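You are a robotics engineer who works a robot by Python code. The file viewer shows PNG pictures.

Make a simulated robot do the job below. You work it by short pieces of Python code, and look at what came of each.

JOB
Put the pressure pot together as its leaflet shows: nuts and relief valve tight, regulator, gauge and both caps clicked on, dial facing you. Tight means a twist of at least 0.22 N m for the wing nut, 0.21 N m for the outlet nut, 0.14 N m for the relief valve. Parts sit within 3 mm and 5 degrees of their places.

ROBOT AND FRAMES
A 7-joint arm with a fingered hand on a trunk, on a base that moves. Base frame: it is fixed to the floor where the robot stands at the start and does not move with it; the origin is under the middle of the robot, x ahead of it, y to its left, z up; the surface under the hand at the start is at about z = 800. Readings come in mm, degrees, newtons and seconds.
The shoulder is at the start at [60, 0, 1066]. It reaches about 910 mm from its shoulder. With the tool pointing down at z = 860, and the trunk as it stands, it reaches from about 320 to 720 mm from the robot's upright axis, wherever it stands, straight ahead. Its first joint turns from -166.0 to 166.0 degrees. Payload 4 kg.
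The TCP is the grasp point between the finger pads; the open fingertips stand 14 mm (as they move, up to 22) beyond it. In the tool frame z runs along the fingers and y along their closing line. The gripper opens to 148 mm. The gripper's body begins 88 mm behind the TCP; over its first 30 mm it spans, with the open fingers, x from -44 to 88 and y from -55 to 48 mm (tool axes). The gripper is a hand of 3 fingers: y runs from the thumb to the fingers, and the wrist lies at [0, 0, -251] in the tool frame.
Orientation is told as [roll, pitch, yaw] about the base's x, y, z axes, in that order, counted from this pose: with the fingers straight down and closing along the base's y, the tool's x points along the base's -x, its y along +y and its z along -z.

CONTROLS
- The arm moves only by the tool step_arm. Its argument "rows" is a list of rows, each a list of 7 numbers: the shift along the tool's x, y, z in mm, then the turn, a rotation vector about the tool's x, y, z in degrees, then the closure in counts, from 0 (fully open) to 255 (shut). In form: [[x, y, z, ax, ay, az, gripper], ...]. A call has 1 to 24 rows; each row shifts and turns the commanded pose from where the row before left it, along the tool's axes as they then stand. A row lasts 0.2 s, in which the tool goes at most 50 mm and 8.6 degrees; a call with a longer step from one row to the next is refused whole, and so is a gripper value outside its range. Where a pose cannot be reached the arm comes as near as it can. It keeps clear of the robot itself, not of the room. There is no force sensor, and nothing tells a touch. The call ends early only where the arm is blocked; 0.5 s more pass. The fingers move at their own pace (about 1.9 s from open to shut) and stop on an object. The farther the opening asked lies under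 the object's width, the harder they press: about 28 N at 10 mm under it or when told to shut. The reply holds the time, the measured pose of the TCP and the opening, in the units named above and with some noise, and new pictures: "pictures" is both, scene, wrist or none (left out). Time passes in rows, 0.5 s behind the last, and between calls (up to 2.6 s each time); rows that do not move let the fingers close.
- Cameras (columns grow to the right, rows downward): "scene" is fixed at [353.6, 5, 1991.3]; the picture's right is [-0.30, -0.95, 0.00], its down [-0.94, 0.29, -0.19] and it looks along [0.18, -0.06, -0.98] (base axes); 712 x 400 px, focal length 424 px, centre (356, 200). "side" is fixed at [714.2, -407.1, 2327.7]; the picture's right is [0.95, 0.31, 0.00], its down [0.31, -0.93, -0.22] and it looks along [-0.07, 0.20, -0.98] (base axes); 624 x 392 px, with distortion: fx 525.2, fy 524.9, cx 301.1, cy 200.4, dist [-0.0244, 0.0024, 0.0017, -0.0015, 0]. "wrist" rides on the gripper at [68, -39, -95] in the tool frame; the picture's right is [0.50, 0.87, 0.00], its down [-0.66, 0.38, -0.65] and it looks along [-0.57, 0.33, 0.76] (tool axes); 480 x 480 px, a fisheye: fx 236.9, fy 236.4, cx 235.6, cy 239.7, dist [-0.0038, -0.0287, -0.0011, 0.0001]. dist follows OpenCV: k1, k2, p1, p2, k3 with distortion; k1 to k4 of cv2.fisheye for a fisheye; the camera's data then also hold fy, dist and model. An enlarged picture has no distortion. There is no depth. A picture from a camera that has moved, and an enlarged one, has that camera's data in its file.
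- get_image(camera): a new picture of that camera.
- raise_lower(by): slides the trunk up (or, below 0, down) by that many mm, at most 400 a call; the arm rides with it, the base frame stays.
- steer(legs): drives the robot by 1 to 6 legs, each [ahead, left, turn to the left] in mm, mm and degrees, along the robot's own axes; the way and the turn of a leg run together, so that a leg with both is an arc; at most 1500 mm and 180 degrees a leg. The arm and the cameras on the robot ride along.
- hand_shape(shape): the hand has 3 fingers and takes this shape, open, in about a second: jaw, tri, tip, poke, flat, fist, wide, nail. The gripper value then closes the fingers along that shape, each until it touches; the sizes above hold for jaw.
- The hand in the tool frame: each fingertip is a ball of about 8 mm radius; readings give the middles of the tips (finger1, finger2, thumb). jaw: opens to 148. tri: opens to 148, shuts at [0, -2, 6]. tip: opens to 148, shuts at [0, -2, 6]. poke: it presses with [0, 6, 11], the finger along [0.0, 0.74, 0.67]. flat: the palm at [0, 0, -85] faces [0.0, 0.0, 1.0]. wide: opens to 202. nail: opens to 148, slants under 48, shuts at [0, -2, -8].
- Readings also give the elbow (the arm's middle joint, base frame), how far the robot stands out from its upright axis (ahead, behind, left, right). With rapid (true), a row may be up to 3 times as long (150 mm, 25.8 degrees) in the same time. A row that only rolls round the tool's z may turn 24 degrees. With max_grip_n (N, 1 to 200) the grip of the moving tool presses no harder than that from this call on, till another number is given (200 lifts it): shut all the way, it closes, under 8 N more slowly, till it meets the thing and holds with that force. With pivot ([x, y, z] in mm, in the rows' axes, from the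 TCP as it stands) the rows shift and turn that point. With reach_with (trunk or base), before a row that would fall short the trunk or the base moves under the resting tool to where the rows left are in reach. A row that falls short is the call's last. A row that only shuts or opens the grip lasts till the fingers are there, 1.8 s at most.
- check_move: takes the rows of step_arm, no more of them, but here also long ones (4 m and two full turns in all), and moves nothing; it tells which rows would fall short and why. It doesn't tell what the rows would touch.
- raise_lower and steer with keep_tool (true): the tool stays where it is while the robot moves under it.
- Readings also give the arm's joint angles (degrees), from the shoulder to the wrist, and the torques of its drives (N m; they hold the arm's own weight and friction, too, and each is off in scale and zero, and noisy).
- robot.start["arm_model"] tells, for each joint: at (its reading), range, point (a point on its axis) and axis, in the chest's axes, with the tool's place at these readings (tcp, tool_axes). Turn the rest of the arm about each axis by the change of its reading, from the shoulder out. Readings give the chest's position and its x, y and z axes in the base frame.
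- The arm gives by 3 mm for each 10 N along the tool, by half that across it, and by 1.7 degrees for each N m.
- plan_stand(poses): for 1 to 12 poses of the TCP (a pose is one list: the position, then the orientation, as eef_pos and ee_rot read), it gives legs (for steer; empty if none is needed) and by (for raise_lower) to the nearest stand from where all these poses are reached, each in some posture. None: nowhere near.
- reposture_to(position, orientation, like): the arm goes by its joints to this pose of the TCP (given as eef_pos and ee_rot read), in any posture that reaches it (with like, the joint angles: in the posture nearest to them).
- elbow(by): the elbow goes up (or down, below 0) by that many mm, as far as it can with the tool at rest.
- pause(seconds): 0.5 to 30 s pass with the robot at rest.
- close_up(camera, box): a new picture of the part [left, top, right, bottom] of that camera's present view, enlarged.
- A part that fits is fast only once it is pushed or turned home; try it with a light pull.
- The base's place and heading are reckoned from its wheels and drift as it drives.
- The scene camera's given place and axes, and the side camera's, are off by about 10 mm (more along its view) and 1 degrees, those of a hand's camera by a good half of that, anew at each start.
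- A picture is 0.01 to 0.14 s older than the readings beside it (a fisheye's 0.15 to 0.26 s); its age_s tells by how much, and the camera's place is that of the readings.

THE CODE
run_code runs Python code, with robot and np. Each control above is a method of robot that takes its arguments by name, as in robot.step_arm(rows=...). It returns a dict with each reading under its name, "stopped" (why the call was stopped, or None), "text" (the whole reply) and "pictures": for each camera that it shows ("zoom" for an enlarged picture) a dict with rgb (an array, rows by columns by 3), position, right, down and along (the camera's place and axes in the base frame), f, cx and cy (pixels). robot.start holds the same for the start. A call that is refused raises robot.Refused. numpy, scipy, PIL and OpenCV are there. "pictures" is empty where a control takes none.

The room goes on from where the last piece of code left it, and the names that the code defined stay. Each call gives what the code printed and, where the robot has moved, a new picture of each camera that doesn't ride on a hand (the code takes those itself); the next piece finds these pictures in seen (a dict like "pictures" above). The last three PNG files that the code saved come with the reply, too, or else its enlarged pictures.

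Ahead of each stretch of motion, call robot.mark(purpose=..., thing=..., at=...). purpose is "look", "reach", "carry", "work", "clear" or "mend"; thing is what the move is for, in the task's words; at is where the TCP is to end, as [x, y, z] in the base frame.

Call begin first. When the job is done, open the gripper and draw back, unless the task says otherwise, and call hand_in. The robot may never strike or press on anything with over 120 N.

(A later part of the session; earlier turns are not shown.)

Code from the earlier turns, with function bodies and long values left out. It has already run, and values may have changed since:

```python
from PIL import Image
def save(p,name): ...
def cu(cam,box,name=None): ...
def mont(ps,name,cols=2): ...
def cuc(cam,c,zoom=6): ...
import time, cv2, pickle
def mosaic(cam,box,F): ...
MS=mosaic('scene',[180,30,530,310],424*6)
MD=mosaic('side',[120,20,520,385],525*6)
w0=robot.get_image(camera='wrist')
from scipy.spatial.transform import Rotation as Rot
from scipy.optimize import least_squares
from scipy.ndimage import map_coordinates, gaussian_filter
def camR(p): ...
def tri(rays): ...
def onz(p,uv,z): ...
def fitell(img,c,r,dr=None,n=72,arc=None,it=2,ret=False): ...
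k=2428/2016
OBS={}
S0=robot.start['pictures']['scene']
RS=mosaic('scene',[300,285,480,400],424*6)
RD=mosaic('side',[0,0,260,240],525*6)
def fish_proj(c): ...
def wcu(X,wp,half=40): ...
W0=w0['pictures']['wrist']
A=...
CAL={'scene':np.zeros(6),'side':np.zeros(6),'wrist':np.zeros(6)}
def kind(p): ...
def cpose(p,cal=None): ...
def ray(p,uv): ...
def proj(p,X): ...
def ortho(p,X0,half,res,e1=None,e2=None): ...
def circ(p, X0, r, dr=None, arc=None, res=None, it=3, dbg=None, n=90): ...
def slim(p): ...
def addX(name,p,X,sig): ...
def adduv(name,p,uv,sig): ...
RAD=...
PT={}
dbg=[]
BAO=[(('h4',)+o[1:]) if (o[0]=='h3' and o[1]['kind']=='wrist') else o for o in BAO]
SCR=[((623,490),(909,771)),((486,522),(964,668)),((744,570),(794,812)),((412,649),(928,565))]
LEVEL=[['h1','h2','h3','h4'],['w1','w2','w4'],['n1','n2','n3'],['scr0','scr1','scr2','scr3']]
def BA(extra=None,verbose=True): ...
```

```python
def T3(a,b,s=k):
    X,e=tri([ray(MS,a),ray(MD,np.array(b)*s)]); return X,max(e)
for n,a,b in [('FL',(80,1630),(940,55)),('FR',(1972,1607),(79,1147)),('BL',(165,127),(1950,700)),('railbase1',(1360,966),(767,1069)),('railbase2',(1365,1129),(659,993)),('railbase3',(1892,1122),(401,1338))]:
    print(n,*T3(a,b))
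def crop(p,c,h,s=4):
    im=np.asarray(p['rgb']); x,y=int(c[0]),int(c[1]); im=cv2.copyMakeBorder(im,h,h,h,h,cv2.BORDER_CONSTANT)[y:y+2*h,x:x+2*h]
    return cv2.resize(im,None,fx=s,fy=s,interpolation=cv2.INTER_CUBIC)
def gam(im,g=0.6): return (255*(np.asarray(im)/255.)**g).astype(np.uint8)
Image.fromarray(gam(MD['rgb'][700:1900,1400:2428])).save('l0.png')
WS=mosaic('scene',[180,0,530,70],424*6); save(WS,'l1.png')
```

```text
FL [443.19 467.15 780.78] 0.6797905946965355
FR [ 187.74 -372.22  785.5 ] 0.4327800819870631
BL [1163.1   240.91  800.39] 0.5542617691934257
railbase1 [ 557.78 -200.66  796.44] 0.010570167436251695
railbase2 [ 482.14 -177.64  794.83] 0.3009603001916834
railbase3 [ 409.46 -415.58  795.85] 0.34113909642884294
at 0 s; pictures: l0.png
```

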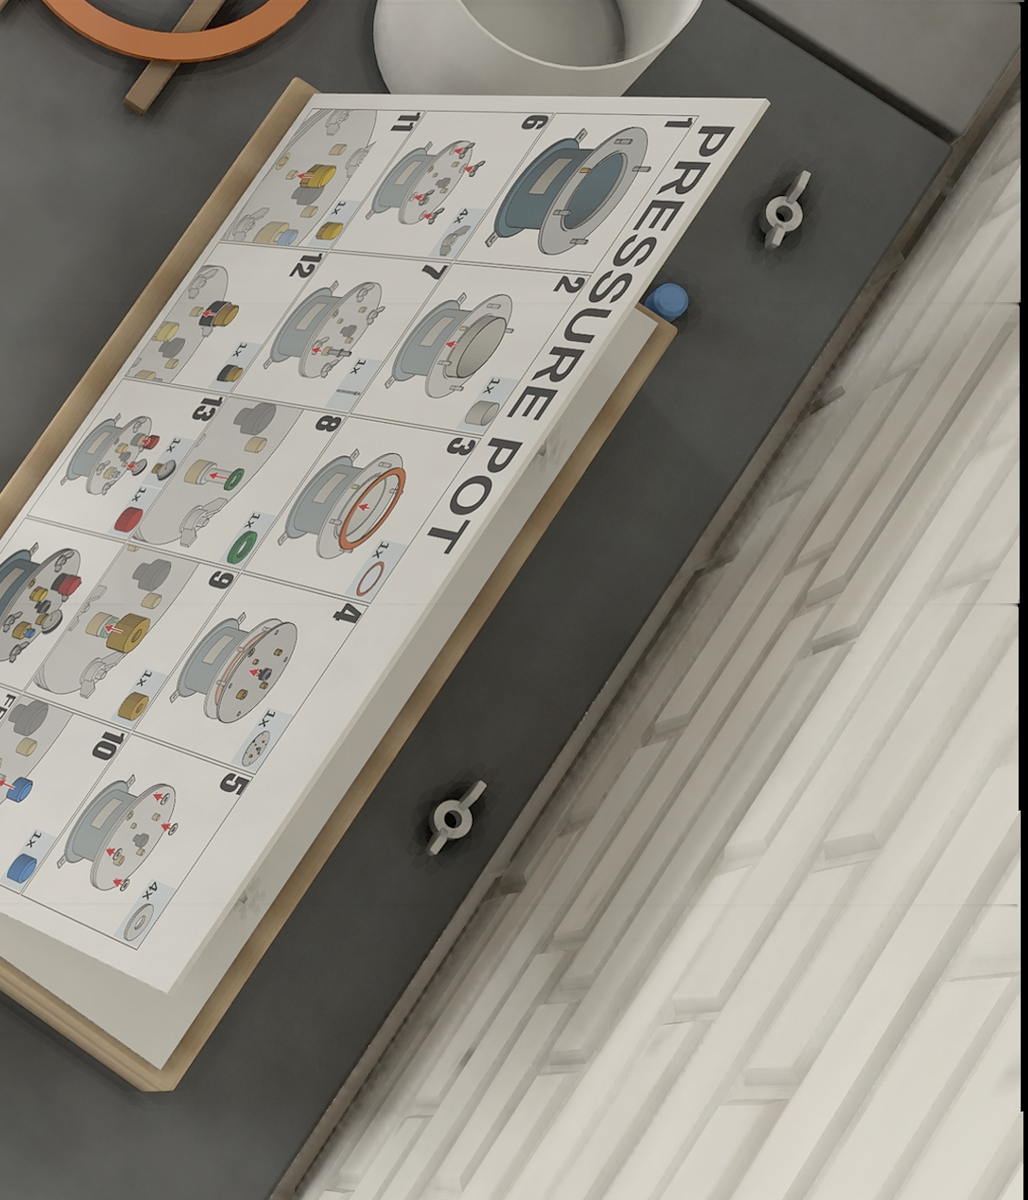

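```python
ex=lambda P,cal:np.array([(P['w3'][2]-809)/1.5])
BA(ex,verbose=False); print(CAL)
for n in ['h1','h2','h3','h4','hk','n1','n2','n3','bore','on','scr0']: print(n,PT[n])
a=onz(MS,(300,1627),800);b=onz(MS,(1900,1608),800); ang=np.arctan2(a[0]-b[0],a[1]-b[1]); print('table angle',np.degrees(ang))
EV=np.array([np.cos(ang),-np.sin(ang),0]); EL=np.array([np.sin(ang),np.cos(ang),0]); EZ=np.array([0,0,1.])
RT=np.array([EV,EL,EZ]).T
def toT(X): return np.array(X)@RT
def frT(X): return np.array(X,float)@RT.T
best=[]
for v in np.arange(1030,1200,5):
    i1,_,_=ortho(WS,frT([v,100,900]),350,1.5,-EL,-EZ); i2,_,_=ortho(MD,frT([v,100,900]),350,1.5,-EL,-EZ)
    g1=i1.mean(2);g2=i2.mean(2); m=(g1>60)&(g2>60)
    h1=gaussian_filter(g1,2)-gaussian_filter(g1,10);h2=gaussian_filter(g2,2)-gaussian_filter(g2,10)
    m[:,50:330]=False; m[290:]=False; m=cv2.erode(m.astype(np.uint8),np.ones((15,15)))>0
    best.append((v,round(np.corrcoef(h1[m],h2[m])[0,1],2),int(m.sum())))
print(best)
print('back edge',toT(onz(MS,(250,126),800)),toT(onz(MS,(1700,101),800)),toT(onz(MD,(1400+500,700+870),800)))
print('n4',toT(onz(MD,(1400+452,700+819),812)),'blue',toT(onz(MD,(1400+671,700+298),818)))
for n in ['n1','n2','n3','on','bore','tube','w1','w2','w3','w4','gr','hk']: print(n,toT(PT[n]))
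for a,b in [((496,560),(1423,659)),((1409,545),(1003,1260)),((488,590),(1409,647)),((1417,572),(977,1256))]: print(toT(T3(a,b)[0]))
for a,b in [((238,17),(1801,664)),((426,13),(1302,1404))]: print(toT(tri([ray(S0,a),ray(MD,np.array(b)*k)])[0]))
print('box back',toT(onz(MD,(1400+677,700+326),873)),toT(onz(MD,(1400+175,700+1090),873)),'tent back',toT(onz(MD,(1400+163,700+1068),873)))
print('box foot',toT(onz(MS,(530,654),800)),toT(onz(MS,(1395,638),800)))
```

```text
{'scene': array([ 5.52, -0.99, -4.5 , -0.31, -0.71,  0.6 ]), 'side': array([-1.32, -0.95, 10.83,  0.25, -0.07, -0.26]), 'wrist': array([ 0.72,  4.95, -3.83, -0.38, -0.02, -0.03])}
h1 [608.67 299.18 808.31]
h2 [566.66 173.73 808.32]
h3 [483.13 341.27 808.32]
h4 [441.16 215.73 808.31]
hk [617.39 226.54 808.3 ]
n1 [723.57 -81.   811.69]
n2 [1086.29  175.68  811.7 ]
n3 [ 795.94 -432.31  811.7 ]
bore [470.95  19.45 952.37]
on [ 302.5  -145.22  827.86]
scr0 [125.76 -34.48 900.52]
table angle 17.014025132429154
numpy/lib/_function_base_impl.py:571: RuntimeWarning: Mean of empty slice.
  avg = a.mean(axis, **keepdims_kw)
numpy/_core/_methods.py:136: RuntimeWarning: invalid value encountered in divide
  ret = um.true_divide(
numpy/lib/_function_base_impl.py:3057: RuntimeWarning: Degrees of freedom <= 0 for slice
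  c = cov(x, y, rowvar, dtype=dtype)
numpy/lib/_function_base_impl.py:2914: RuntimeWarning: divide by zero encountered in divide
  c *= np.true_divide(1, fact)
numpy/lib/_function_base_impl.py:2914: RuntimeWarning: invalid value encountered in multiply
  c *= np.true_divide(1, fact)
[(np.int64(1030), np.float64(-0.24), 6701), (np.int64(1035), np.float64(-0.04), 8280), (np.int64(1040), np.float64(0.16), 9582), (np.int64(1045), np.float64(-0.25), 10734), (np.int64(1050), np.float64(-0.01), 11457), (np.int64(1055), np.float64(0.36), 11016), (np.int64(1060), np.float64(-0.1), 10365), (np.int64(1065), np.float64(0.01), 9607), (np.int64(1070), np.float64(0.27), 9122), (np.int64(1075), np.float64(0.01), 8697), (np.int64(1080), np.float64(-0.09), 8193), (np.int64(1085), np.float64(0.15), 7587), (np.int64(1090), np.float64(0.2), 7045), (np.int64(1095), np.float64(0.14), 6466), (np.int64(1100), np.float64(-0.12), 6036), (np.int64(1105), np.float64(-0.09), 5565), (np.int64(1110), np.float64(0.14), 5050), (np.int64(1115), np.float64(0.05), 4547), (np.int64(1120), np.float64(0.04), 4020), (np.int64(1125), np.float64(-0.32), 3564), (np.int64(1130), np.float64(-0.14), 3142), (np.int64(1135), np.float64(-0.07), 2731), (np.int64(1140), np.float64(0.02), 2271), (np.int64(1145), np.float64(-0.39), 1800), (np.int64(1150), np.float64(-0.75), 1402), (np.int64(1155), np.float64(0.15), 1050), (np.int64(1160), np.float64(0.16), 757), (np.int64(1165), np.float64(0.09), 512), (np.int64(1170), np.float64(0.2), 298), (np.int64(1175), np.float64(0.42), 99), (np.int64(1180), np.float64(nan), 0), (np.int64(1185), np.float64(nan), 0), (np.int64(1190), np.float64(nan), 0), (np.int64(1195), np.float64(nan), 0)]
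back edge [1041.12  526.87  800.  ] [1039.9  -218.69  800.  ] [1047.9   133.01  800.  ]
n4 [1014.49  137.61  812.  ] blue [963.96 413.83 818.  ]
n1 [715.6  134.26 811.69]
n2 [987.34 485.84 811.7 ]
n3 [ 887.6  -180.49  811.7 ]
on [331.75 -50.35 827.86]
bore [444.64 156.4  952.37]
tube [ 571.13 -251.6  1002.93]
w1 [528.33 -52.57 816.54]
w2 [530.62 -98.07 816.54]
w3 [ 545.43 -152.05  808.61]
w4 [ 528.43 -195.92  816.54]
gr [ 528.42 -243.69  818.62]
hk [524.08 397.27 808.3 ]
[765.52 369.7  895.76]
[766.64 -47.72 892.85]
[754.86 375.23 885.58]
[754.46 -52.6  888.73]
[ 916.13  370.56 1151.89]
[ 915.15  -46.61 1153.7 ]
box back [967.4  382.11 873.  ] [969.91 -49.21 873.  ] tent back [960.2  -44.32 873.  ]
box foot [753.45 374.41 800.  ] [754.43 -52.09 800.  ]
at 0 s; pictures: none, as the robot has not moved
```

```python
ims=[]
for v in (1055,1070):
    i1,_,_=ortho(WS,frT([v,100,900]),500,1.0,-EL,-EZ); i2,_,_=ortho(MD,frT([v,100,900]),500,1.0,-EL,-EZ)
    ims+= [i1[330:650],i2[330:650]]
mont(ims,'l0.png',1)
```

```text
at 0 s; pictures: l0.png
```

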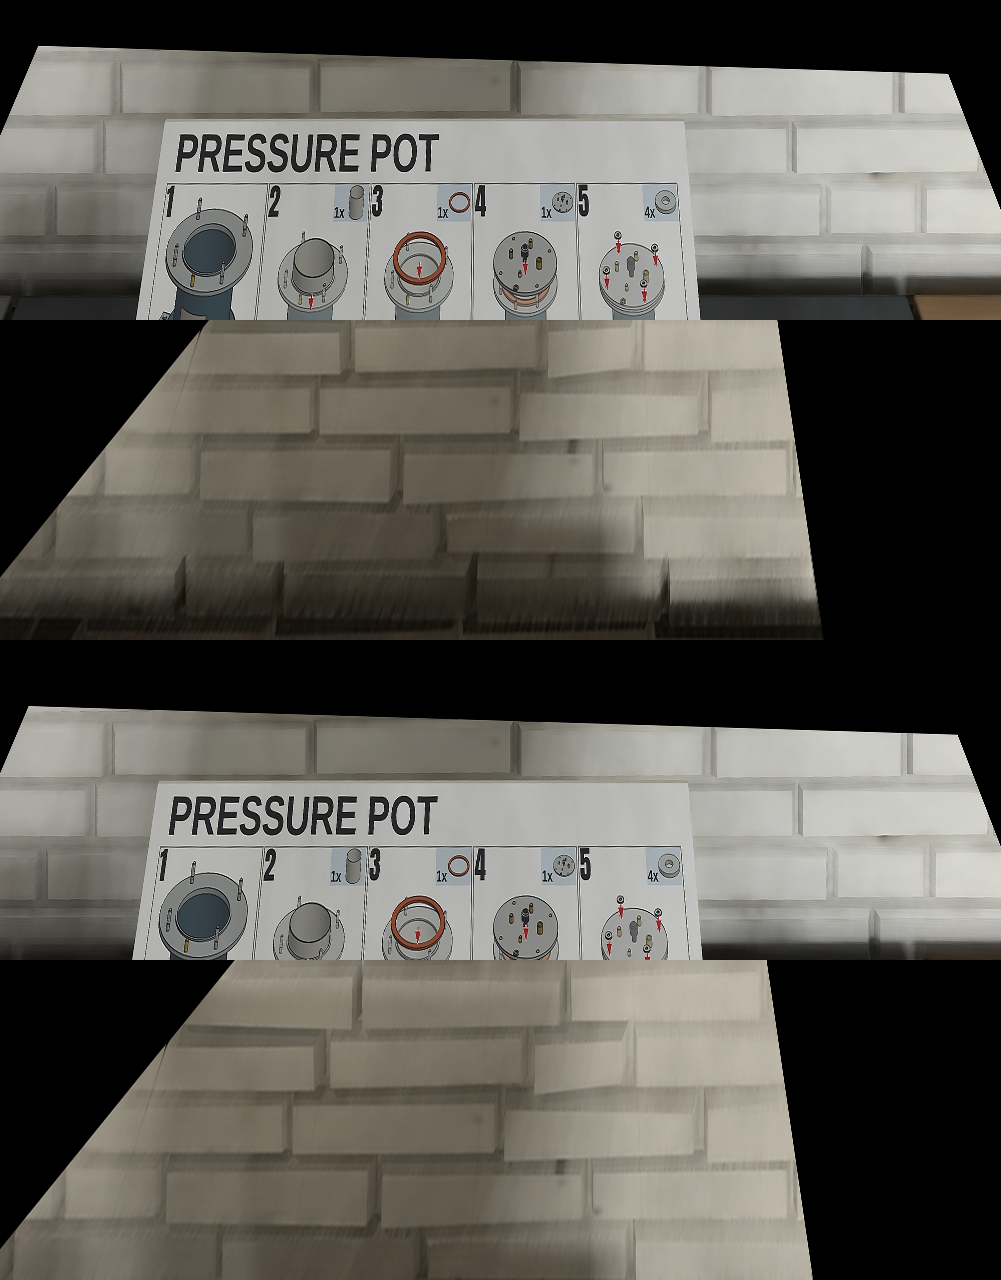

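```python
from scipy.spatial.transform import Slerp
from scipy.interpolate import PchipInterpolator
R0=np.diag([-1.,1,-1])
def eul2R(e): return Rot.from_euler('xyz',e,degrees=True).as_matrix()@R0
def R2eul(R): return Rot.from_matrix(R@R0).as_euler('xyz',degrees=True)
def rv(w): return Rot.from_rotvec(np.radians(np.array(w,float))).as_matrix()
def ori(yaw,tilt=0,az=0):
    # tool down with this yaw, then fingers swung by tilt toward azimuth az (base frame)
    a=np.radians(az); return rv(np.array([np.sin(a),-np.cos(a),0])*tilt)@eul2R([0,0,yaw])
ST={'p':np.array(robot.start['eef_pos'],float),'R':eul2R(robot.start['ee_rot']),'g':0,'r':robot.start}
LOG=[]
def mkrows(way,v=40,w=7.5,ease=True,start=None,blend=25):
    # way: list of (pos,R,grip); corners are rounded; returns rows and poses
    p0,Rs,g0=start or (ST['p'],ST['R'],ST['g'])
    P=[np.array(p0,float)];RR=[Rs];G=[g0];V=[]
    for t in way:
        P.append(np.array(t[0],float) if t[0] is not None else P[-1]); RR.append(t[1] if len(t)>1 and t[1] is not None else RR[-1]); G.append(t[2] if len(t)>2 and t[2] is not None else G[-1]); V.append(t[3] if len(t)>3 else v)
    T=[0]
    for i in range(1,len(P)):
        a=np.degrees(np.linalg.norm(Rot.from_matrix(RR[i-1].T@RR[i]).as_rotvec()))
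        T.append(T[-1]+max(np.linalg.norm(P[i]-P[i-1])/V[i-1],a/w,0.3))
    T=np.array(T); e=1.0 if ease else 0.0
    n=max(1,int(np.ceil(T[-1]+e))); u=np.arange(1,n+1)*(T[-1]+e)/n; tot=T[-1]+e
    if ease and tot>=2: s=np.where(u<1,u*u/2,np.where(u>tot-1,T[-1]-(tot-u)**2/2,u-.5))
    else: s=u*T[-1]/tot
    s=np.clip(s,0,T[-1]); s[-1]=T[-1]
    sl=Slerp(T,Rot.from_matrix(np.array(RR))); P=np.array(P)
    pos=lambda t:np.stack([np.interp(t,T,P[:,j]) for j in range(3)],-1)
    poses=[]
    for t in s:
        h=min(blend/v,t,T[-1]-t); pp=pos(t+np.linspace(-h,h,9)).mean(0)
        poses.append((pp,sl([t]).as_matrix()[0],float(np.interp(t,T,G))))
    return poses2rows(poses,(p0,Rs)),poses
def poses2rows(poses,start=None):
    p,R=start or (ST['p'],ST['R']); rows=[]
    for q,S,g in poses:
        rows.append([float(x) for x in R.T@(q-p)]+[float(x) for x in np.degrees(Rot.from_matrix(R.T@S).as_rotvec())]+[float(np.clip(g,0,255))]); p,R=q,S
    return rows
def note(r,quiet=False):
    ST['r']=r; LOG.append({k_:v for k_,v in r.items() if k_ not in('pictures','text')})
    e=np.array(r['eef_pos'])-ST['p']; er=np.degrees(Rot.from_matrix(eul2R(r['ee_rot'])@ST['R'].T).as_rotvec())
    if not quiet: print('t',r['clock'],'pos',r['eef_pos'],'rot',r['ee_rot'],'err',e,er,'gap',r['finger_gap'],'q',r['joint angles'],'tau',r['joint torques'],'chest',r['chest position'],'STOP' if r['stopped'] else '',r['stopped'] or '')
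def runposes(poses,quiet=False,**kw):
    for i in range(0,len(poses),24):
        ch=poses[i:i+24]; r=robot.step_arm(rows=poses2rows(ch),**kw)
        ST['p'],ST['R'],ST['g']=ch[-1][0].copy(),ch[-1][1].copy(),ch[-1][2]
        note(r,quiet or i+24<len(poses))
        if r['stopped']: print(r['text']); raise RuntimeError('stopped')
    return r
def go(way,v=40,w=7.5,ease=True,blend=25,quiet=False,**kw):
    rows,poses=mkrows(way,v,w,ease,blend=blend); return runposes(poses,quiet,**kw)
def chk(way,start=None):
    ps=[];p,R=ST['p'],ST['R']
    for t in way:
        p=np.array(t[0],float) if t[0] is not None else p; R=t[1] if len(t)>1 and t[1] is not None else R; ps.append((p,R,ST['g']))
    r=robot.check_move(rows=poses2rows(ps)); return r['text']
CAMT=np.array([68,-39,-95.])
Rl=ori(35,35,65); pl=np.array([-10,-540,800.])-Rl@CAMT
print(pl,R2eul(Rl),toT(pl),Rl@np.array([-.57,.33,.76]))
print(chk([([110,-400,1050],ori(18,15,65)),(pl,Rl)]))
print(robot.check_move(rows=[[0,0,10,0,0,0,0]]))
```

```text
[  40.37 -432.51  767.14] [ 19.3  -29.78  29.82] [ 165.16 -401.77  767.14] [ 0.41  0.88 -0.24]
would fall short: row 2 (row 2: joint 2, 7 at its end (1 is at the shoulder); short by 83.0 mm and 7.0 degrees; another posture of the arm reaches the last pose; with reach_with the robot looks for a place from which the rows are in reach)
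fingertips at the last pose, as now bent (base frame): [[-37.0, -429.0, 739.0], [70.0, -368.0, 810.0], [92.0, -489.0, 739.0]]
{'stopped': None, 'text': 'every row is in reach\nfingertips at the last pose, as now bent (base frame): [[144.0, -212.0, 1157.0], [286.0, -212.0, 1157.0], [215.0, -335.0, 1157.0]]', 'every row is in reach': '', 'fingertips at the last pose, as now bent (base frame)': [[144.0, -212.0, 1157.0], [286.0, -212.0, 1157.0], [215.0, -335.0, 1157.0]], 'pictures': {}}
at 0 s; pictures: scene, side
```

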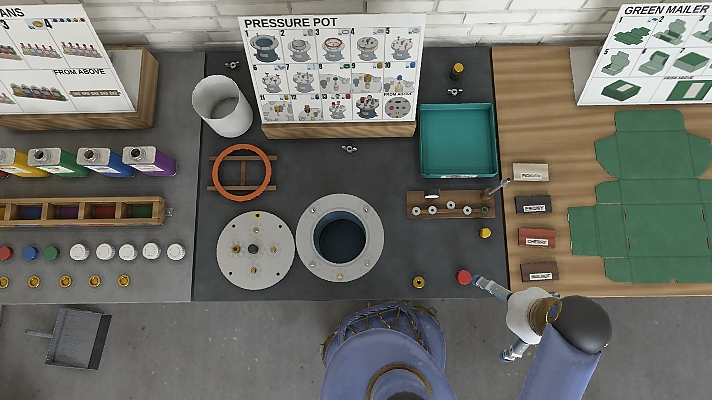

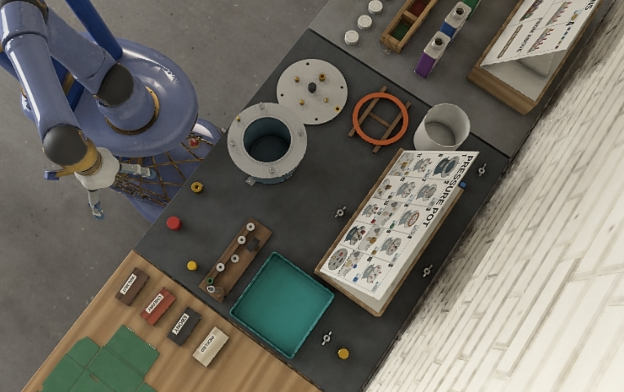

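```python
B=[wcu([-150,-270,100],W0,40),wcu([60,-270,100],W0,40),wcu([230,-370,100],W0,40),wcu([470,420,200],W0,40),wcu([670,1050,200],W0,40),wcu([230,0,860],W0,40)]
def draw(p,polys,col=(255,0,0),g=0.7):
    im=gam(p['rgb'],g).copy()
    for P_ in polys:
        uv=proj(p,np.array(P_,float)); cv2.polylines(im,[np.round(uv*16).astype(np.int32)],False,col,1,cv2.LINE_AA,4)
    return im
def ring(c,r,n=72): t=np.linspace(0,2*np.pi,n+1); return np.array(c,float)+r*np.stack([np.cos(t),np.sin(t),0*t],1)
box=[[297,324,0],[297,-324,0],[-285,-324,0],[-285,324,0],[297,324,0]]
mont([draw(p,[ring([0,0,0],324),ring([0,0,0],250)]) for p in B[:5]]+[draw(B[5],[ring([60,0,860],170)])],'l0.png',3)
print(tri([ray(RS,(313,300)),ray(RD,(1210,695))]),tri([ray(RS,(441,261)),ray(RD,(1168,803))]))
mont([draw(RS,[ring([60,0,860],170),ring([0,0,0],324),ring([0,0,0],250)])],'l1.png',1)
```

```text
(array([227.6 ,  66.9 , 838.67]), [0.3344254991952715, 0.3344254991952906]) (array([225.71,   8.81, 831.43]), [0.019401960170457106, 0.019401960170541344])
at 0 s; pictures: l0.png, l1.png
```

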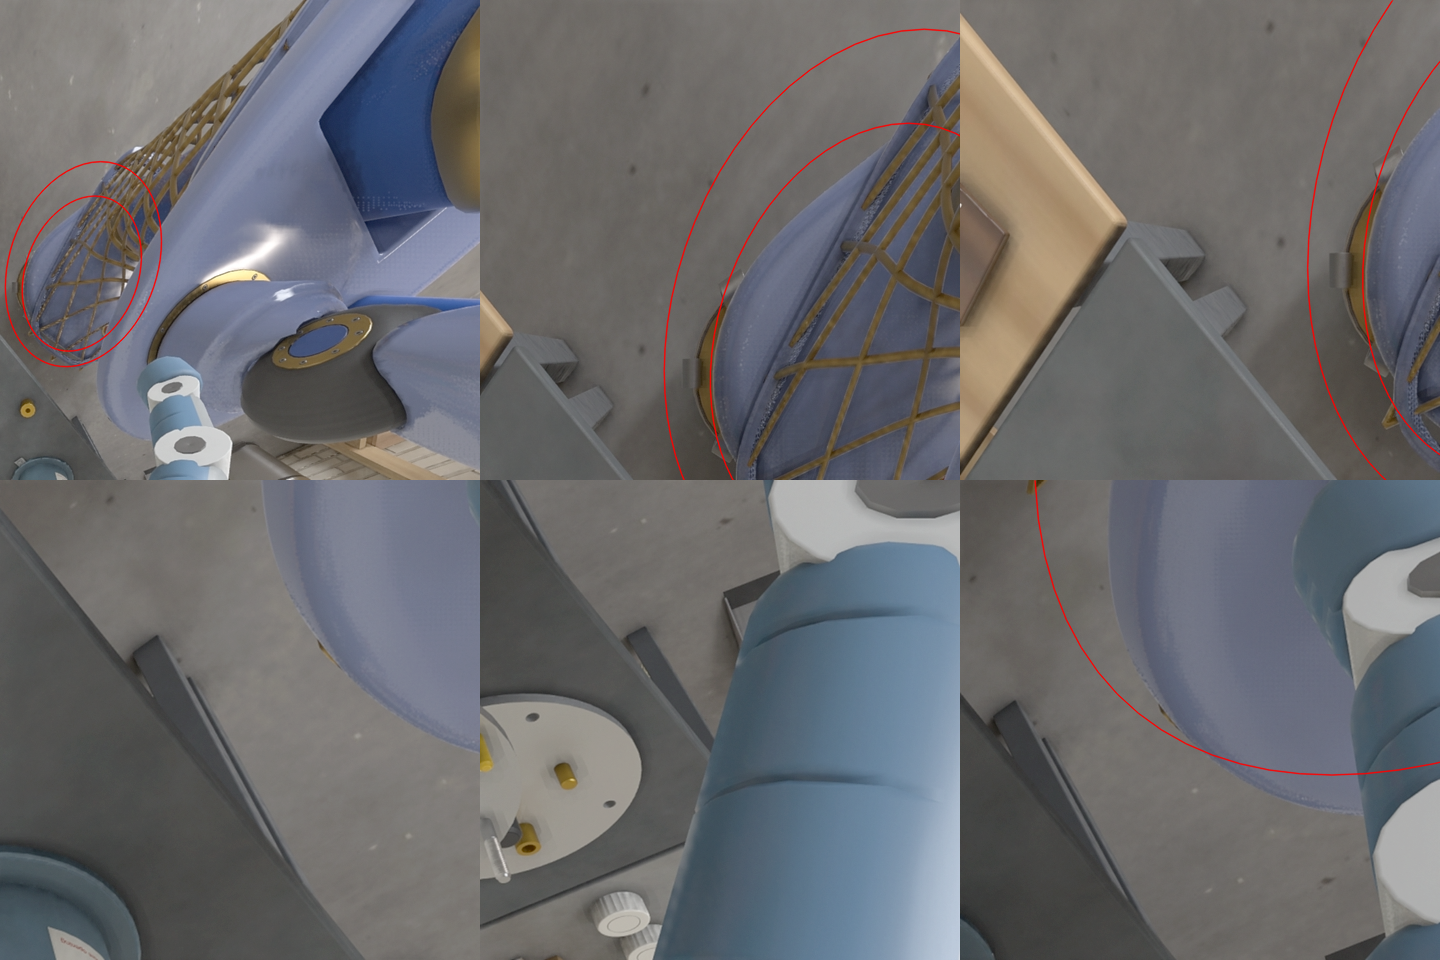

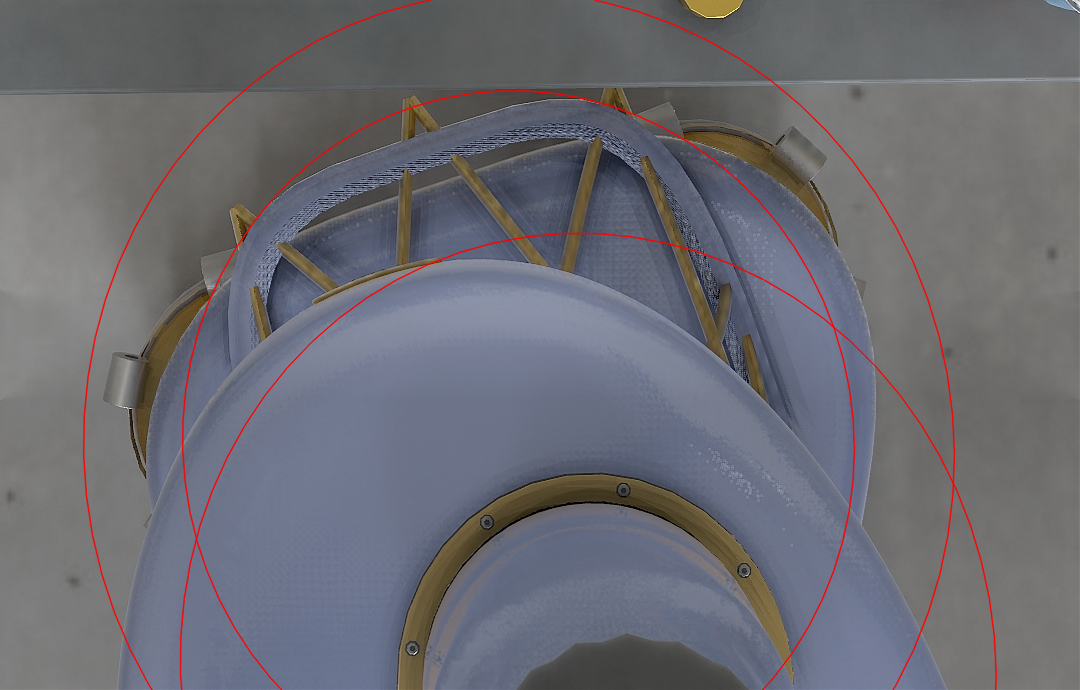

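```python
def c3(ps,X0,r,dr=None,arcs=None,dbg=None,it=2,name=''):
    X=np.array(X0,float)
    for j in range(it):
        rs=[];rad=[]
        for i,p in enumerate(ps):
            c,rr,e=circ(p,X,r,dr=dr,arc=None if arcs is None else arcs[i],dbg=dbg if j==it-1 else None); o,_=cpose(p); rs.append((o,(c-o)/np.linalg.norm(c-o))); rad.append((round(rr,2),round(e,2)))
        X,e=tri(rs); r=np.mean([a for a,b in rad])
    print(name,X,'T',toT(X),'r',rad,'miss',np.round(e,2)); return X,r
dbg=[]
X=T3((213.5,402.6),(1976.5,637.75),1)[0]; c3([MS,MD],X,65.5,dr=1.5,dbg=dbg,name='liner out'); c3([MS,MD],X,63,dr=1.2,dbg=dbg,name='liner in')
X=T3((370.7,854.8),(1573,601.6),1)[0]; c3([MS,MD],X,86,dr=2,dbg=dbg,name='gask out'); c3([MS,MD],X,71,dr=2,dbg=dbg,name='gask in')
c3([MS,MD],PT['bore'],65.5,dr=1.5,dbg=dbg,name='bore'); c3([MS,MD],PT['bore'],70,dr=1.5,dbg=dbg,name='lip'); c3([MS,MD],PT['bore']-[0,0,5],110,dr=2,dbg=dbg,name='flange')
mont(dbg,'l0.png',4)
mont([crop(MS,c,45,4) for c in [(792,1075),(1117,1070),(790,1403),(1123,1400),(958,1481),(437,1313)]]+[crop(MD,np.array(c)*k,45,4) for c in [(908,568),(765,757),(712,435),(567,621),(597,503),(965,345)]],'l1.png',6)
```

```text
liner out [929.62 223.5  942.29] T [823.54 485.73 942.29] r [(np.float64(64.08), np.float64(0.08)), (np.float64(64.12), np.float64(0.08))] miss [0. 0.]
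liner in [929.68 223.41 943.84] T [823.62 485.66 943.84] r [(np.float64(63.31), np.float64(0.17)), (np.float64(63.29), np.float64(0.17))] miss [0.17 0.17]
gask out [751.38 235.59 816.89] T [649.56 445.14 816.89] r [(np.float64(84.58), np.float64(0.06)), (np.float64(84.63), np.float64(0.08))] miss [0.01 0.01]
gask in [751.39 235.59 816.96] T [649.57 445.14 816.96] r [(np.float64(70.8), np.float64(0.07)), (np.float64(70.85), np.float64(0.08))] miss [0.01 0.01]
bore [470.94  19.49 952.31] T [444.62 156.44 952.31] r [(np.float64(65.55), np.float64(0.01)), (np.float64(65.59), np.float64(0.07))] miss [0. 0.]
lip [470.94  19.52 952.28] T [444.62 156.46 952.28] r [(np.float64(69.57), np.float64(0.07)), (np.float64(69.6), np.float64(0.07))] miss [0.01 0.01]
flange [470.93  19.5  949.2 ] T [444.62 156.45 949.2 ] r [(np.float64(109.38), np.float64(0.06)), (np.float64(109.42), np.float64(0.08))] miss [0.01 0.01]
at 0 s; pictures: l0.png
```

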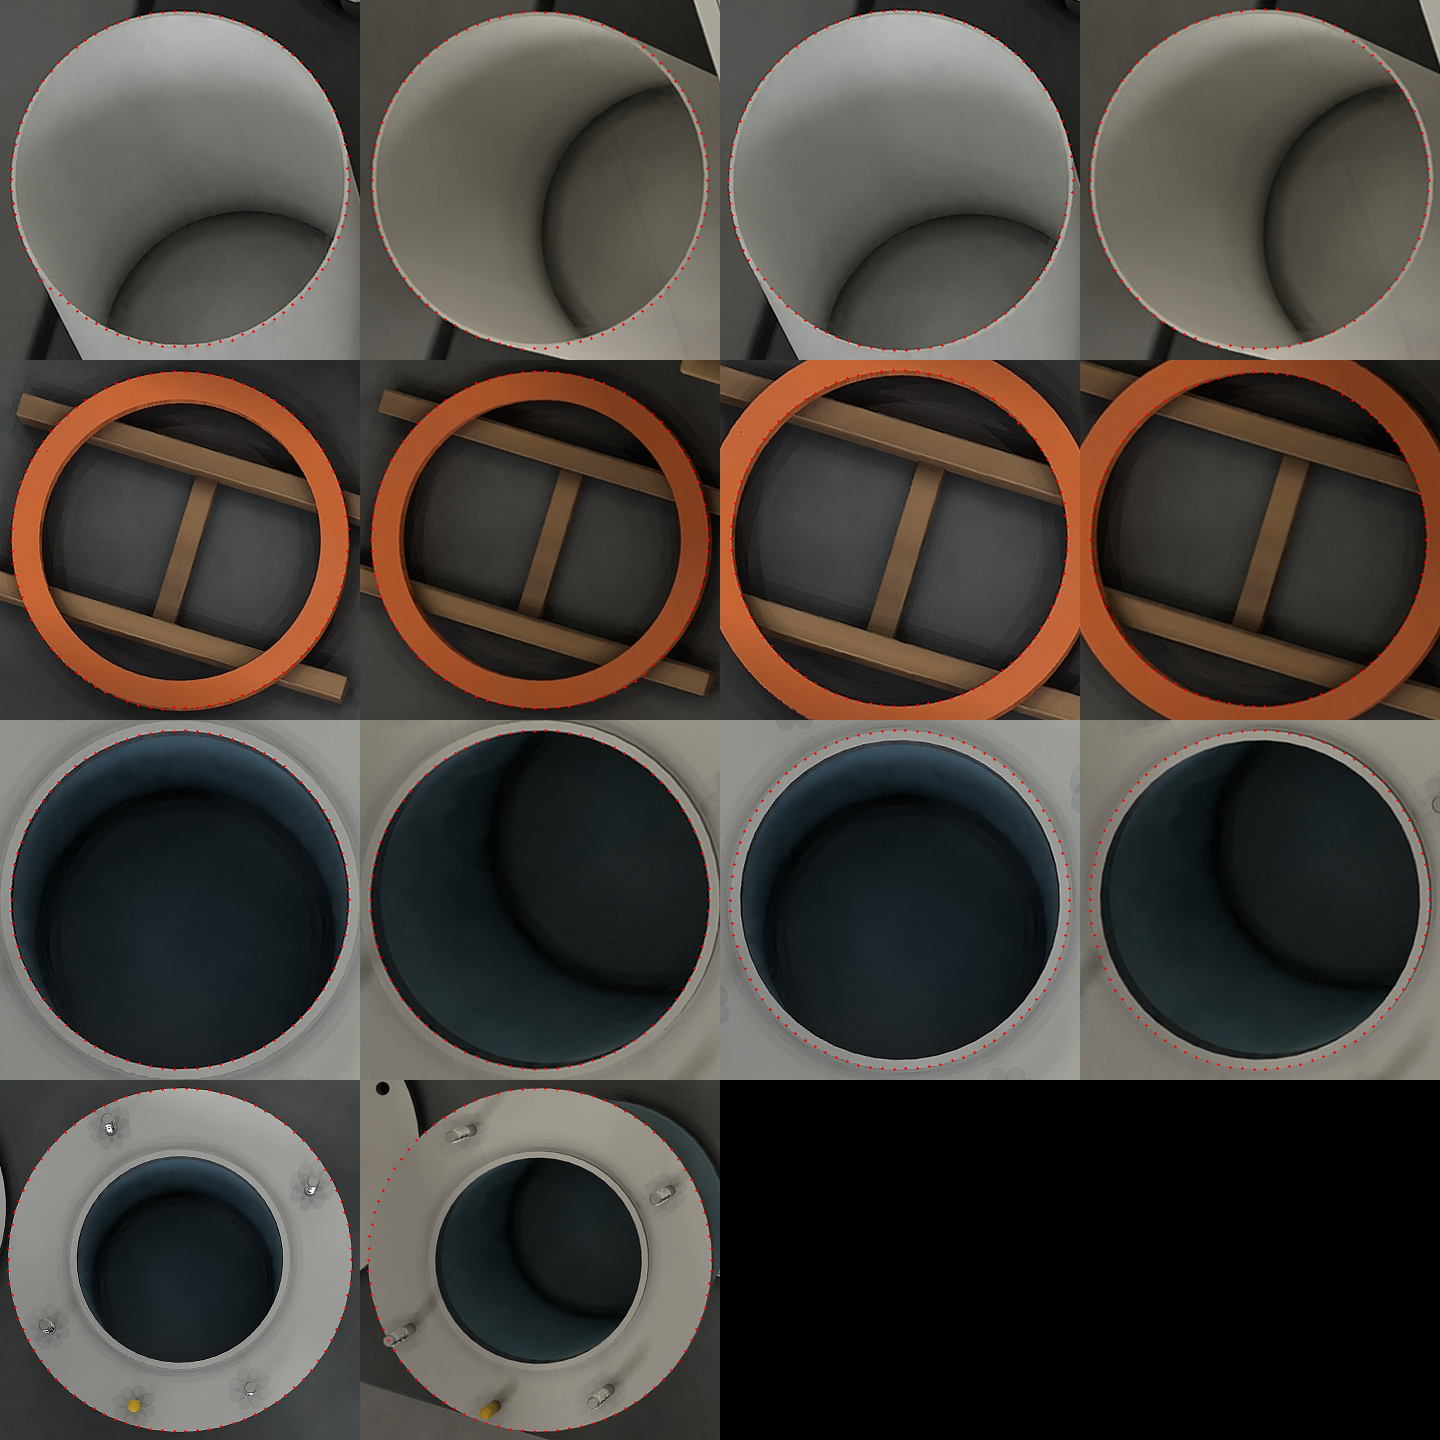

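View /workdir/runs/start0/l1.png

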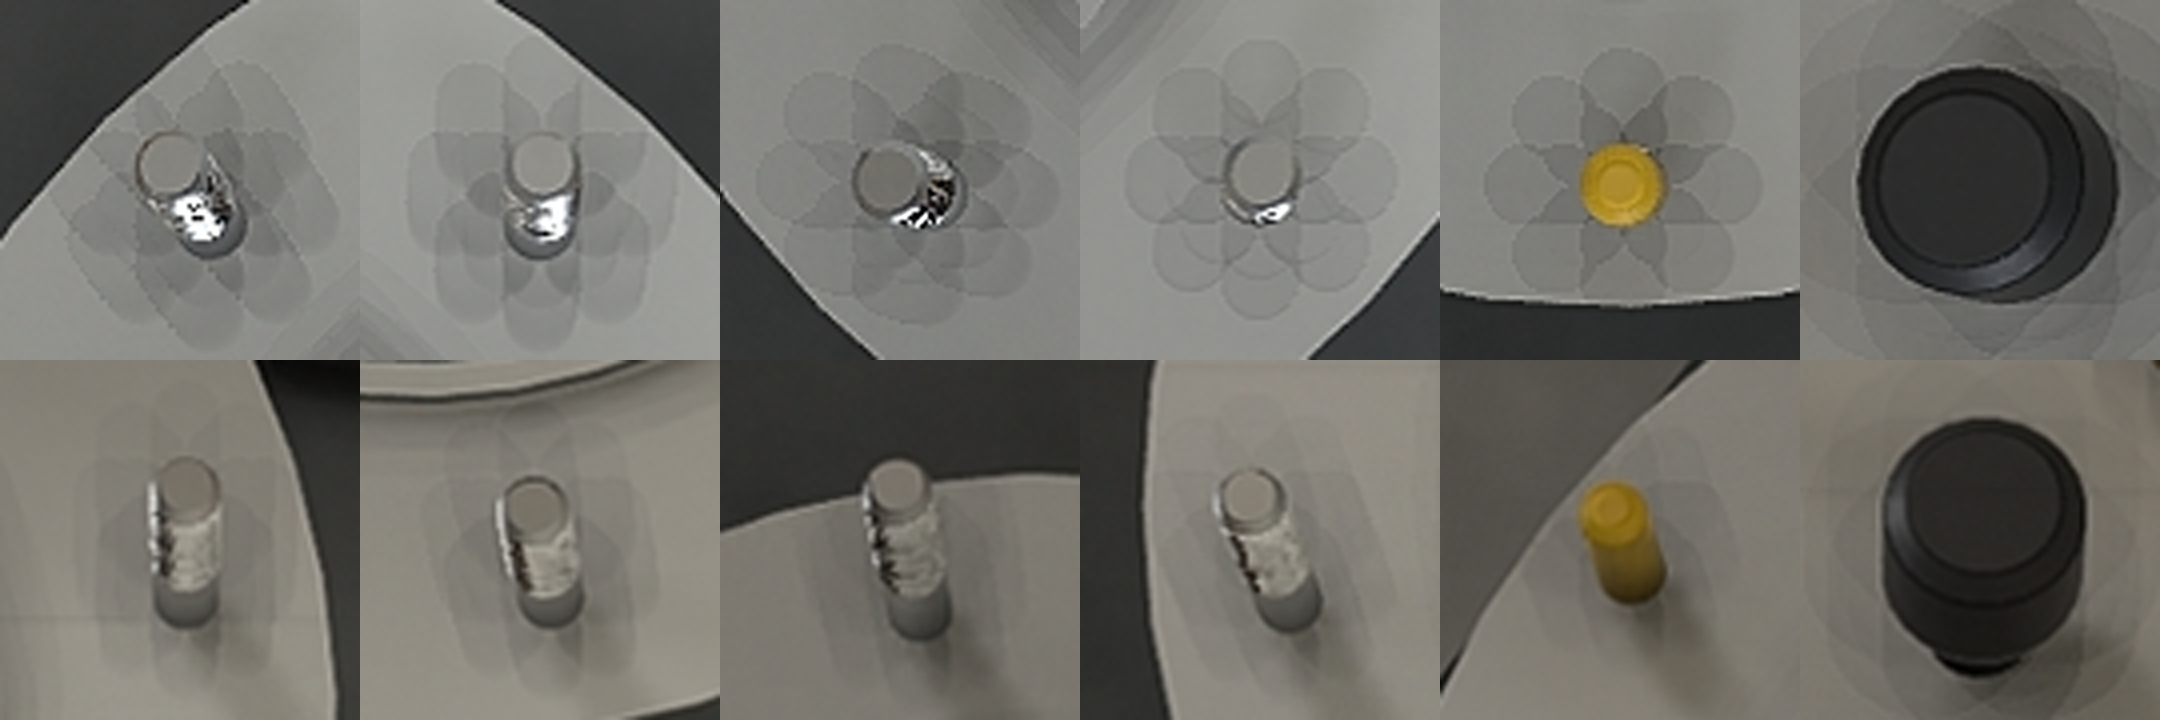

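```python
def uncrop(c,h,s,u): return np.array([int(c[0]),int(c[1])])-h+(np.array(u)+.5)/s-.5
G={}
dbg=[]
for n,ca,ua,cb,ub,r_ in [('sBL',(792,1075),(168,164),(908,568),(187,129),3),('sBR',(1117,1070),(182,164),(765,757),(175,149),3),('sFL',(790,1403),(167,181),(712,435),(177,130),3),('sFR',(1123,1400),(183,173),(567,621),(170,137),3),('key',(958,1481),(180,184),(597,503),(172,150),2),('knob',(437,1313),(162,179),(965,345),(182,138),9.5)]:
    X,e=tri([ray(MS,uncrop(ca,45,4,ua)),ray(MD,uncrop(np.array(cb)*k,45,4,ub))]); print(n,toT(X),e)
    G[n]=c3([MS,MD],X,r_,dr=0.6,dbg=dbg,name=n)[0]
for n,a,b,r_ in [('reg',(1671,224),(1122,1673),11),('red',(1708,1483),(273,1018),16),('rel',(1838,1214),(367,1232),9.5),('port',(333,1313),(1015,288),5),('nipR',(558,1318),(913,414),4.5),('nipG',(438,1442),(889,299),4.5),('nipV',(455,1199),(1036,405),4)]:
    X,e=T3(a,b); print(n,toT(X),e); G[n]=c3([MS,MD],X,r_,dr=1.2,dbg=dbg,name=n)[0]
mont(dbg,'l0.png',6)
```

```text
sBL [511.   222.86 984.84] [0.11755288668582928, 0.1175528866857505]
sBL [553.61  62.91 985.47] T [510.98 222.15 985.47] r [(np.float64(3.6), np.float64(0.21)), (np.float64(4.1), np.float64(0.08))] miss [0.04 0.04]
sBR [511.13  90.32 984.98] [0.02888281923020857, 0.02888281923017023]
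sBR [514.9  -63.07 986.5 ] T [510.82  90.35 986.5 ] r [(np.float64(3.0), np.float64(0.07)), (np.float64(3.26), np.float64(0.08))] miss [0.05 0.05]
sFL [378.27 222.83 984.13] [0.10625429893856407, 0.10625429893850824]
sFL [426.78 102.6  985.29] T [378.08 222.98 985.29] r [(np.float64(3.33), np.float64(0.08)), (np.float64(3.03), np.float64(0.08))] miss [0.08 0.08]
sFR [378.57  90.19 985.49] [0.1059121420038699, 0.10591214200394053]
sFR [388.27 -24.49 986.59] T [378.45  90.2  986.59] r [(np.float64(3.02), np.float64(0.07)), (np.float64(3.12), np.float64(0.1))] miss [0.01 0.01]
key [347.11 156.35 969.08] [0.05116990218688862, 0.05116990218687385]
key [377.17  47.93 970.57] T [346.63 156.19 970.57] r [(np.float64(2.22), np.float64(0.07)), (np.float64(2.51), np.float64(0.15))] miss [0.01 0.01]
knob [426.39 399.6  847.02] [0.12293338394600234, 0.12293338394605696]
knob [524.82 257.56 845.54] T [426.49 399.86 845.54] r [(np.float64(9.51), np.float64(0.0)), (np.float64(9.39), np.float64(0.09))] miss [0.02 0.02]
reg [ 945.7  -187.4   849.62] 0.019058196060240822
reg [ 849.07 -455.41  852.67] T [ 945.17 -187.04  852.67] r [(np.float64(12.75), np.float64(0.24)), (np.float64(13.86), np.float64(0.08))] miss [0.05 0.05]
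red [ 343.69 -172.96  833.7 ] 0.038801869731028525
red [ 277.48 -266.24  834.3 ] T [ 343.24 -173.39  834.3 ] r [(np.float64(17.77), np.float64(0.12)), (np.float64(17.57), np.float64(0.1))] miss [0.08 0.08]
rel [ 463.82 -238.53  835.14] 0.4408536263960082
rel [ 372.03 -363.78  836.95] T [ 462.2  -239.    836.95] r [(np.float64(11.0), np.float64(0.19)), (np.float64(10.85), np.float64(0.17))] miss [0.18 0.18]
port [428.31 450.51 827.96] 0.2034924910846888
port [541.31 306.51 826.36] T [427.93 451.48 826.36] r [(np.float64(5.49), np.float64(0.0)), (np.float64(5.48), np.float64(0.0))] miss [0. 0.]
nipR [424.84 347.32 825.23] 0.11769742740260762
nipR [508.92 208.79 824.37] T [425.56 348.56 824.37] r [(np.float64(5.4), np.float64(0.16)), (np.float64(5.33), np.float64(0.38))] miss [0.05 0.05]
nipG [369.13 400.16 826.76] 0.11596163467279547
nipG [470.3  275.83 825.17] T [369.   401.37 825.17] r [(np.float64(5.79), np.float64(0.08)), (np.float64(5.35), np.float64(0.27))] miss [0.26 0.26]
nipV [481.24 398.2  818.99] 0.15415297519945922
nipV [576.86 240.17 818.51] T [481.34 398.45 818.51] r [(np.float64(4.93), np.float64(0.09)), (np.float64(4.34), np.float64(0.09))] miss [0.29 0.29]
at 0 s; pictures: none, as the robot has not moved
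```

```python
def fish_ray(uv):
    x=(uv[0]-235.6)/236.9;y=(uv[1]-239.7)/236.4; td=np.hypot(x,y); d=[-0.0038,-0.0287,-0.0011,0.0001]; th=td
    for _ in range(20): th=td/(1+d[0]*th**2+d[1]*th**4+d[2]*th**6+d[3]*th**8)
    return np.array([np.sin(th)*x/td,np.sin(th)*y/td,np.cos(th)])
def ray(p,uv):
    o,R=cpose(p)
    d=fish_ray(uv) if p.get('model')=='fisheye' else np.array([(uv[0]-p['cx'])/p['f'],(uv[1]-p['cy'])/p['f'],1.0])
    d=R@d; return o,d/np.linalg.norm(d)
Ps=np.array(robot.start['eef_pos']);Rs_=eul2R(robot.start['ee_rot'])
def tool_ray(p,uv,P,R): o,d=ray(p,uv); return R.T@(o-P),R.T@d
for uv in [(93,163),(80,215),(100,141),(112,365)]:
    o,d=tool_ray(W0,uv,Ps,Rs_); print('thumb',uv,[o+d*(x-o[0])/d[0] for x in (0,10)])
AM=robot.start['arm_model']; AP=np.array(AM['point']);AA=np.array(AM['axis']);AA/=np.linalg.norm(AA,axis=1)[:,None];Q0=np.array(AM['at']);QL=np.array(AM['range'])
def fk(q):
    R=np.eye(3);t=np.zeros(3);pts=[];axs=[]
    for i in range(7):
        pts.append(R@AP[i]+t);axs.append(R@AA[i]); Ri=rv(AA[i]*(q[i]-Q0[i])); t=t+R@(AP[i]-Ri@AP[i]); R=R@Ri
    return R@np.array(AM['tcp'])+t,R@np.array(AM['tool_axes']).T,np.array(pts),np.array(axs)
p,R,pts,axs=fk(np.zeros(7)); print(p,R,pts,axs,sep='\n')
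p,R,pts,axs=fk([0,45,0,60,0,75,-90]); print(p,R2eul(R),pts,sep='\n')
for q4 in (2,5,10,15,20): print(q4,np.linalg.norm(fk([0,0,0,q4,0,0,0])[2][5]-[60,0,0]))
F=[cu('wrist',[40,120,200,280]),cu('wrist',[160,260,320,420])]
mont([crop(RD,(740,1060),330,1.5),F[0]['rgb'],F[1]['rgb']],'l0.png',3)
```

```text
thumb (93, 163) [array([  0.  , -81.84,  -1.67]), array([ 10.  , -75.25, -16.54])]
thumb (80, 215) [array([  0.  , -67.89, -37.74]), array([ 10.  , -63.39, -47.2 ])]
thumb (100, 141) [array([  0.  , -91.41,  22.64]), array([ 10.  , -83.38,   4.12])]
thumb (112, 365) [array([  0.  , -37.38, -85.25]), array([ 10.  , -37.45, -87.59])]
[ 60.01  -0.01 910.9 ]
[[-0. -1. -0.]
 [ 1. -0. -0.]
 [ 0. -0.  1.]]
[[  60.      0.   -161.7 ]
 [  60.      0.      0.2 ]
 [  60.01   -0.03  101.18]
 [  96.57   -0.02  336.79]
 [  60.06   -0.03  440.29]
 [  60.1    -0.    660.2 ]
 [  60.09   -0.01  730.2 ]]
[[ 0.  0. -1.]
 [ 0.  1.  0.]
 [ 0. -0.  1.]
 [ 0.  1. -0.]
 [ 0. -0.  1.]
 [-0.  1.  0.]
 [-0. -0.  1.]]
[645.7    0.08 -86.83]
[ 0. -0.  0.]
[[  60.      0.   -161.7 ]
 [  60.      0.      0.2 ]
 [ 131.41   -0.03   71.6 ]
 [ 323.87   -0.02  212.35]
 [ 433.29   -0.04  220.82]
 [ 645.69   -0.02  163.87]
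 [ 645.7    -0.02   93.87]]
2 661.3699601707941
5 662.7536291850657
10 664.050451821033
15 664.0837254265074
20 662.8533865867245
at 0 s; pictures: none, as the robot has not moved
```

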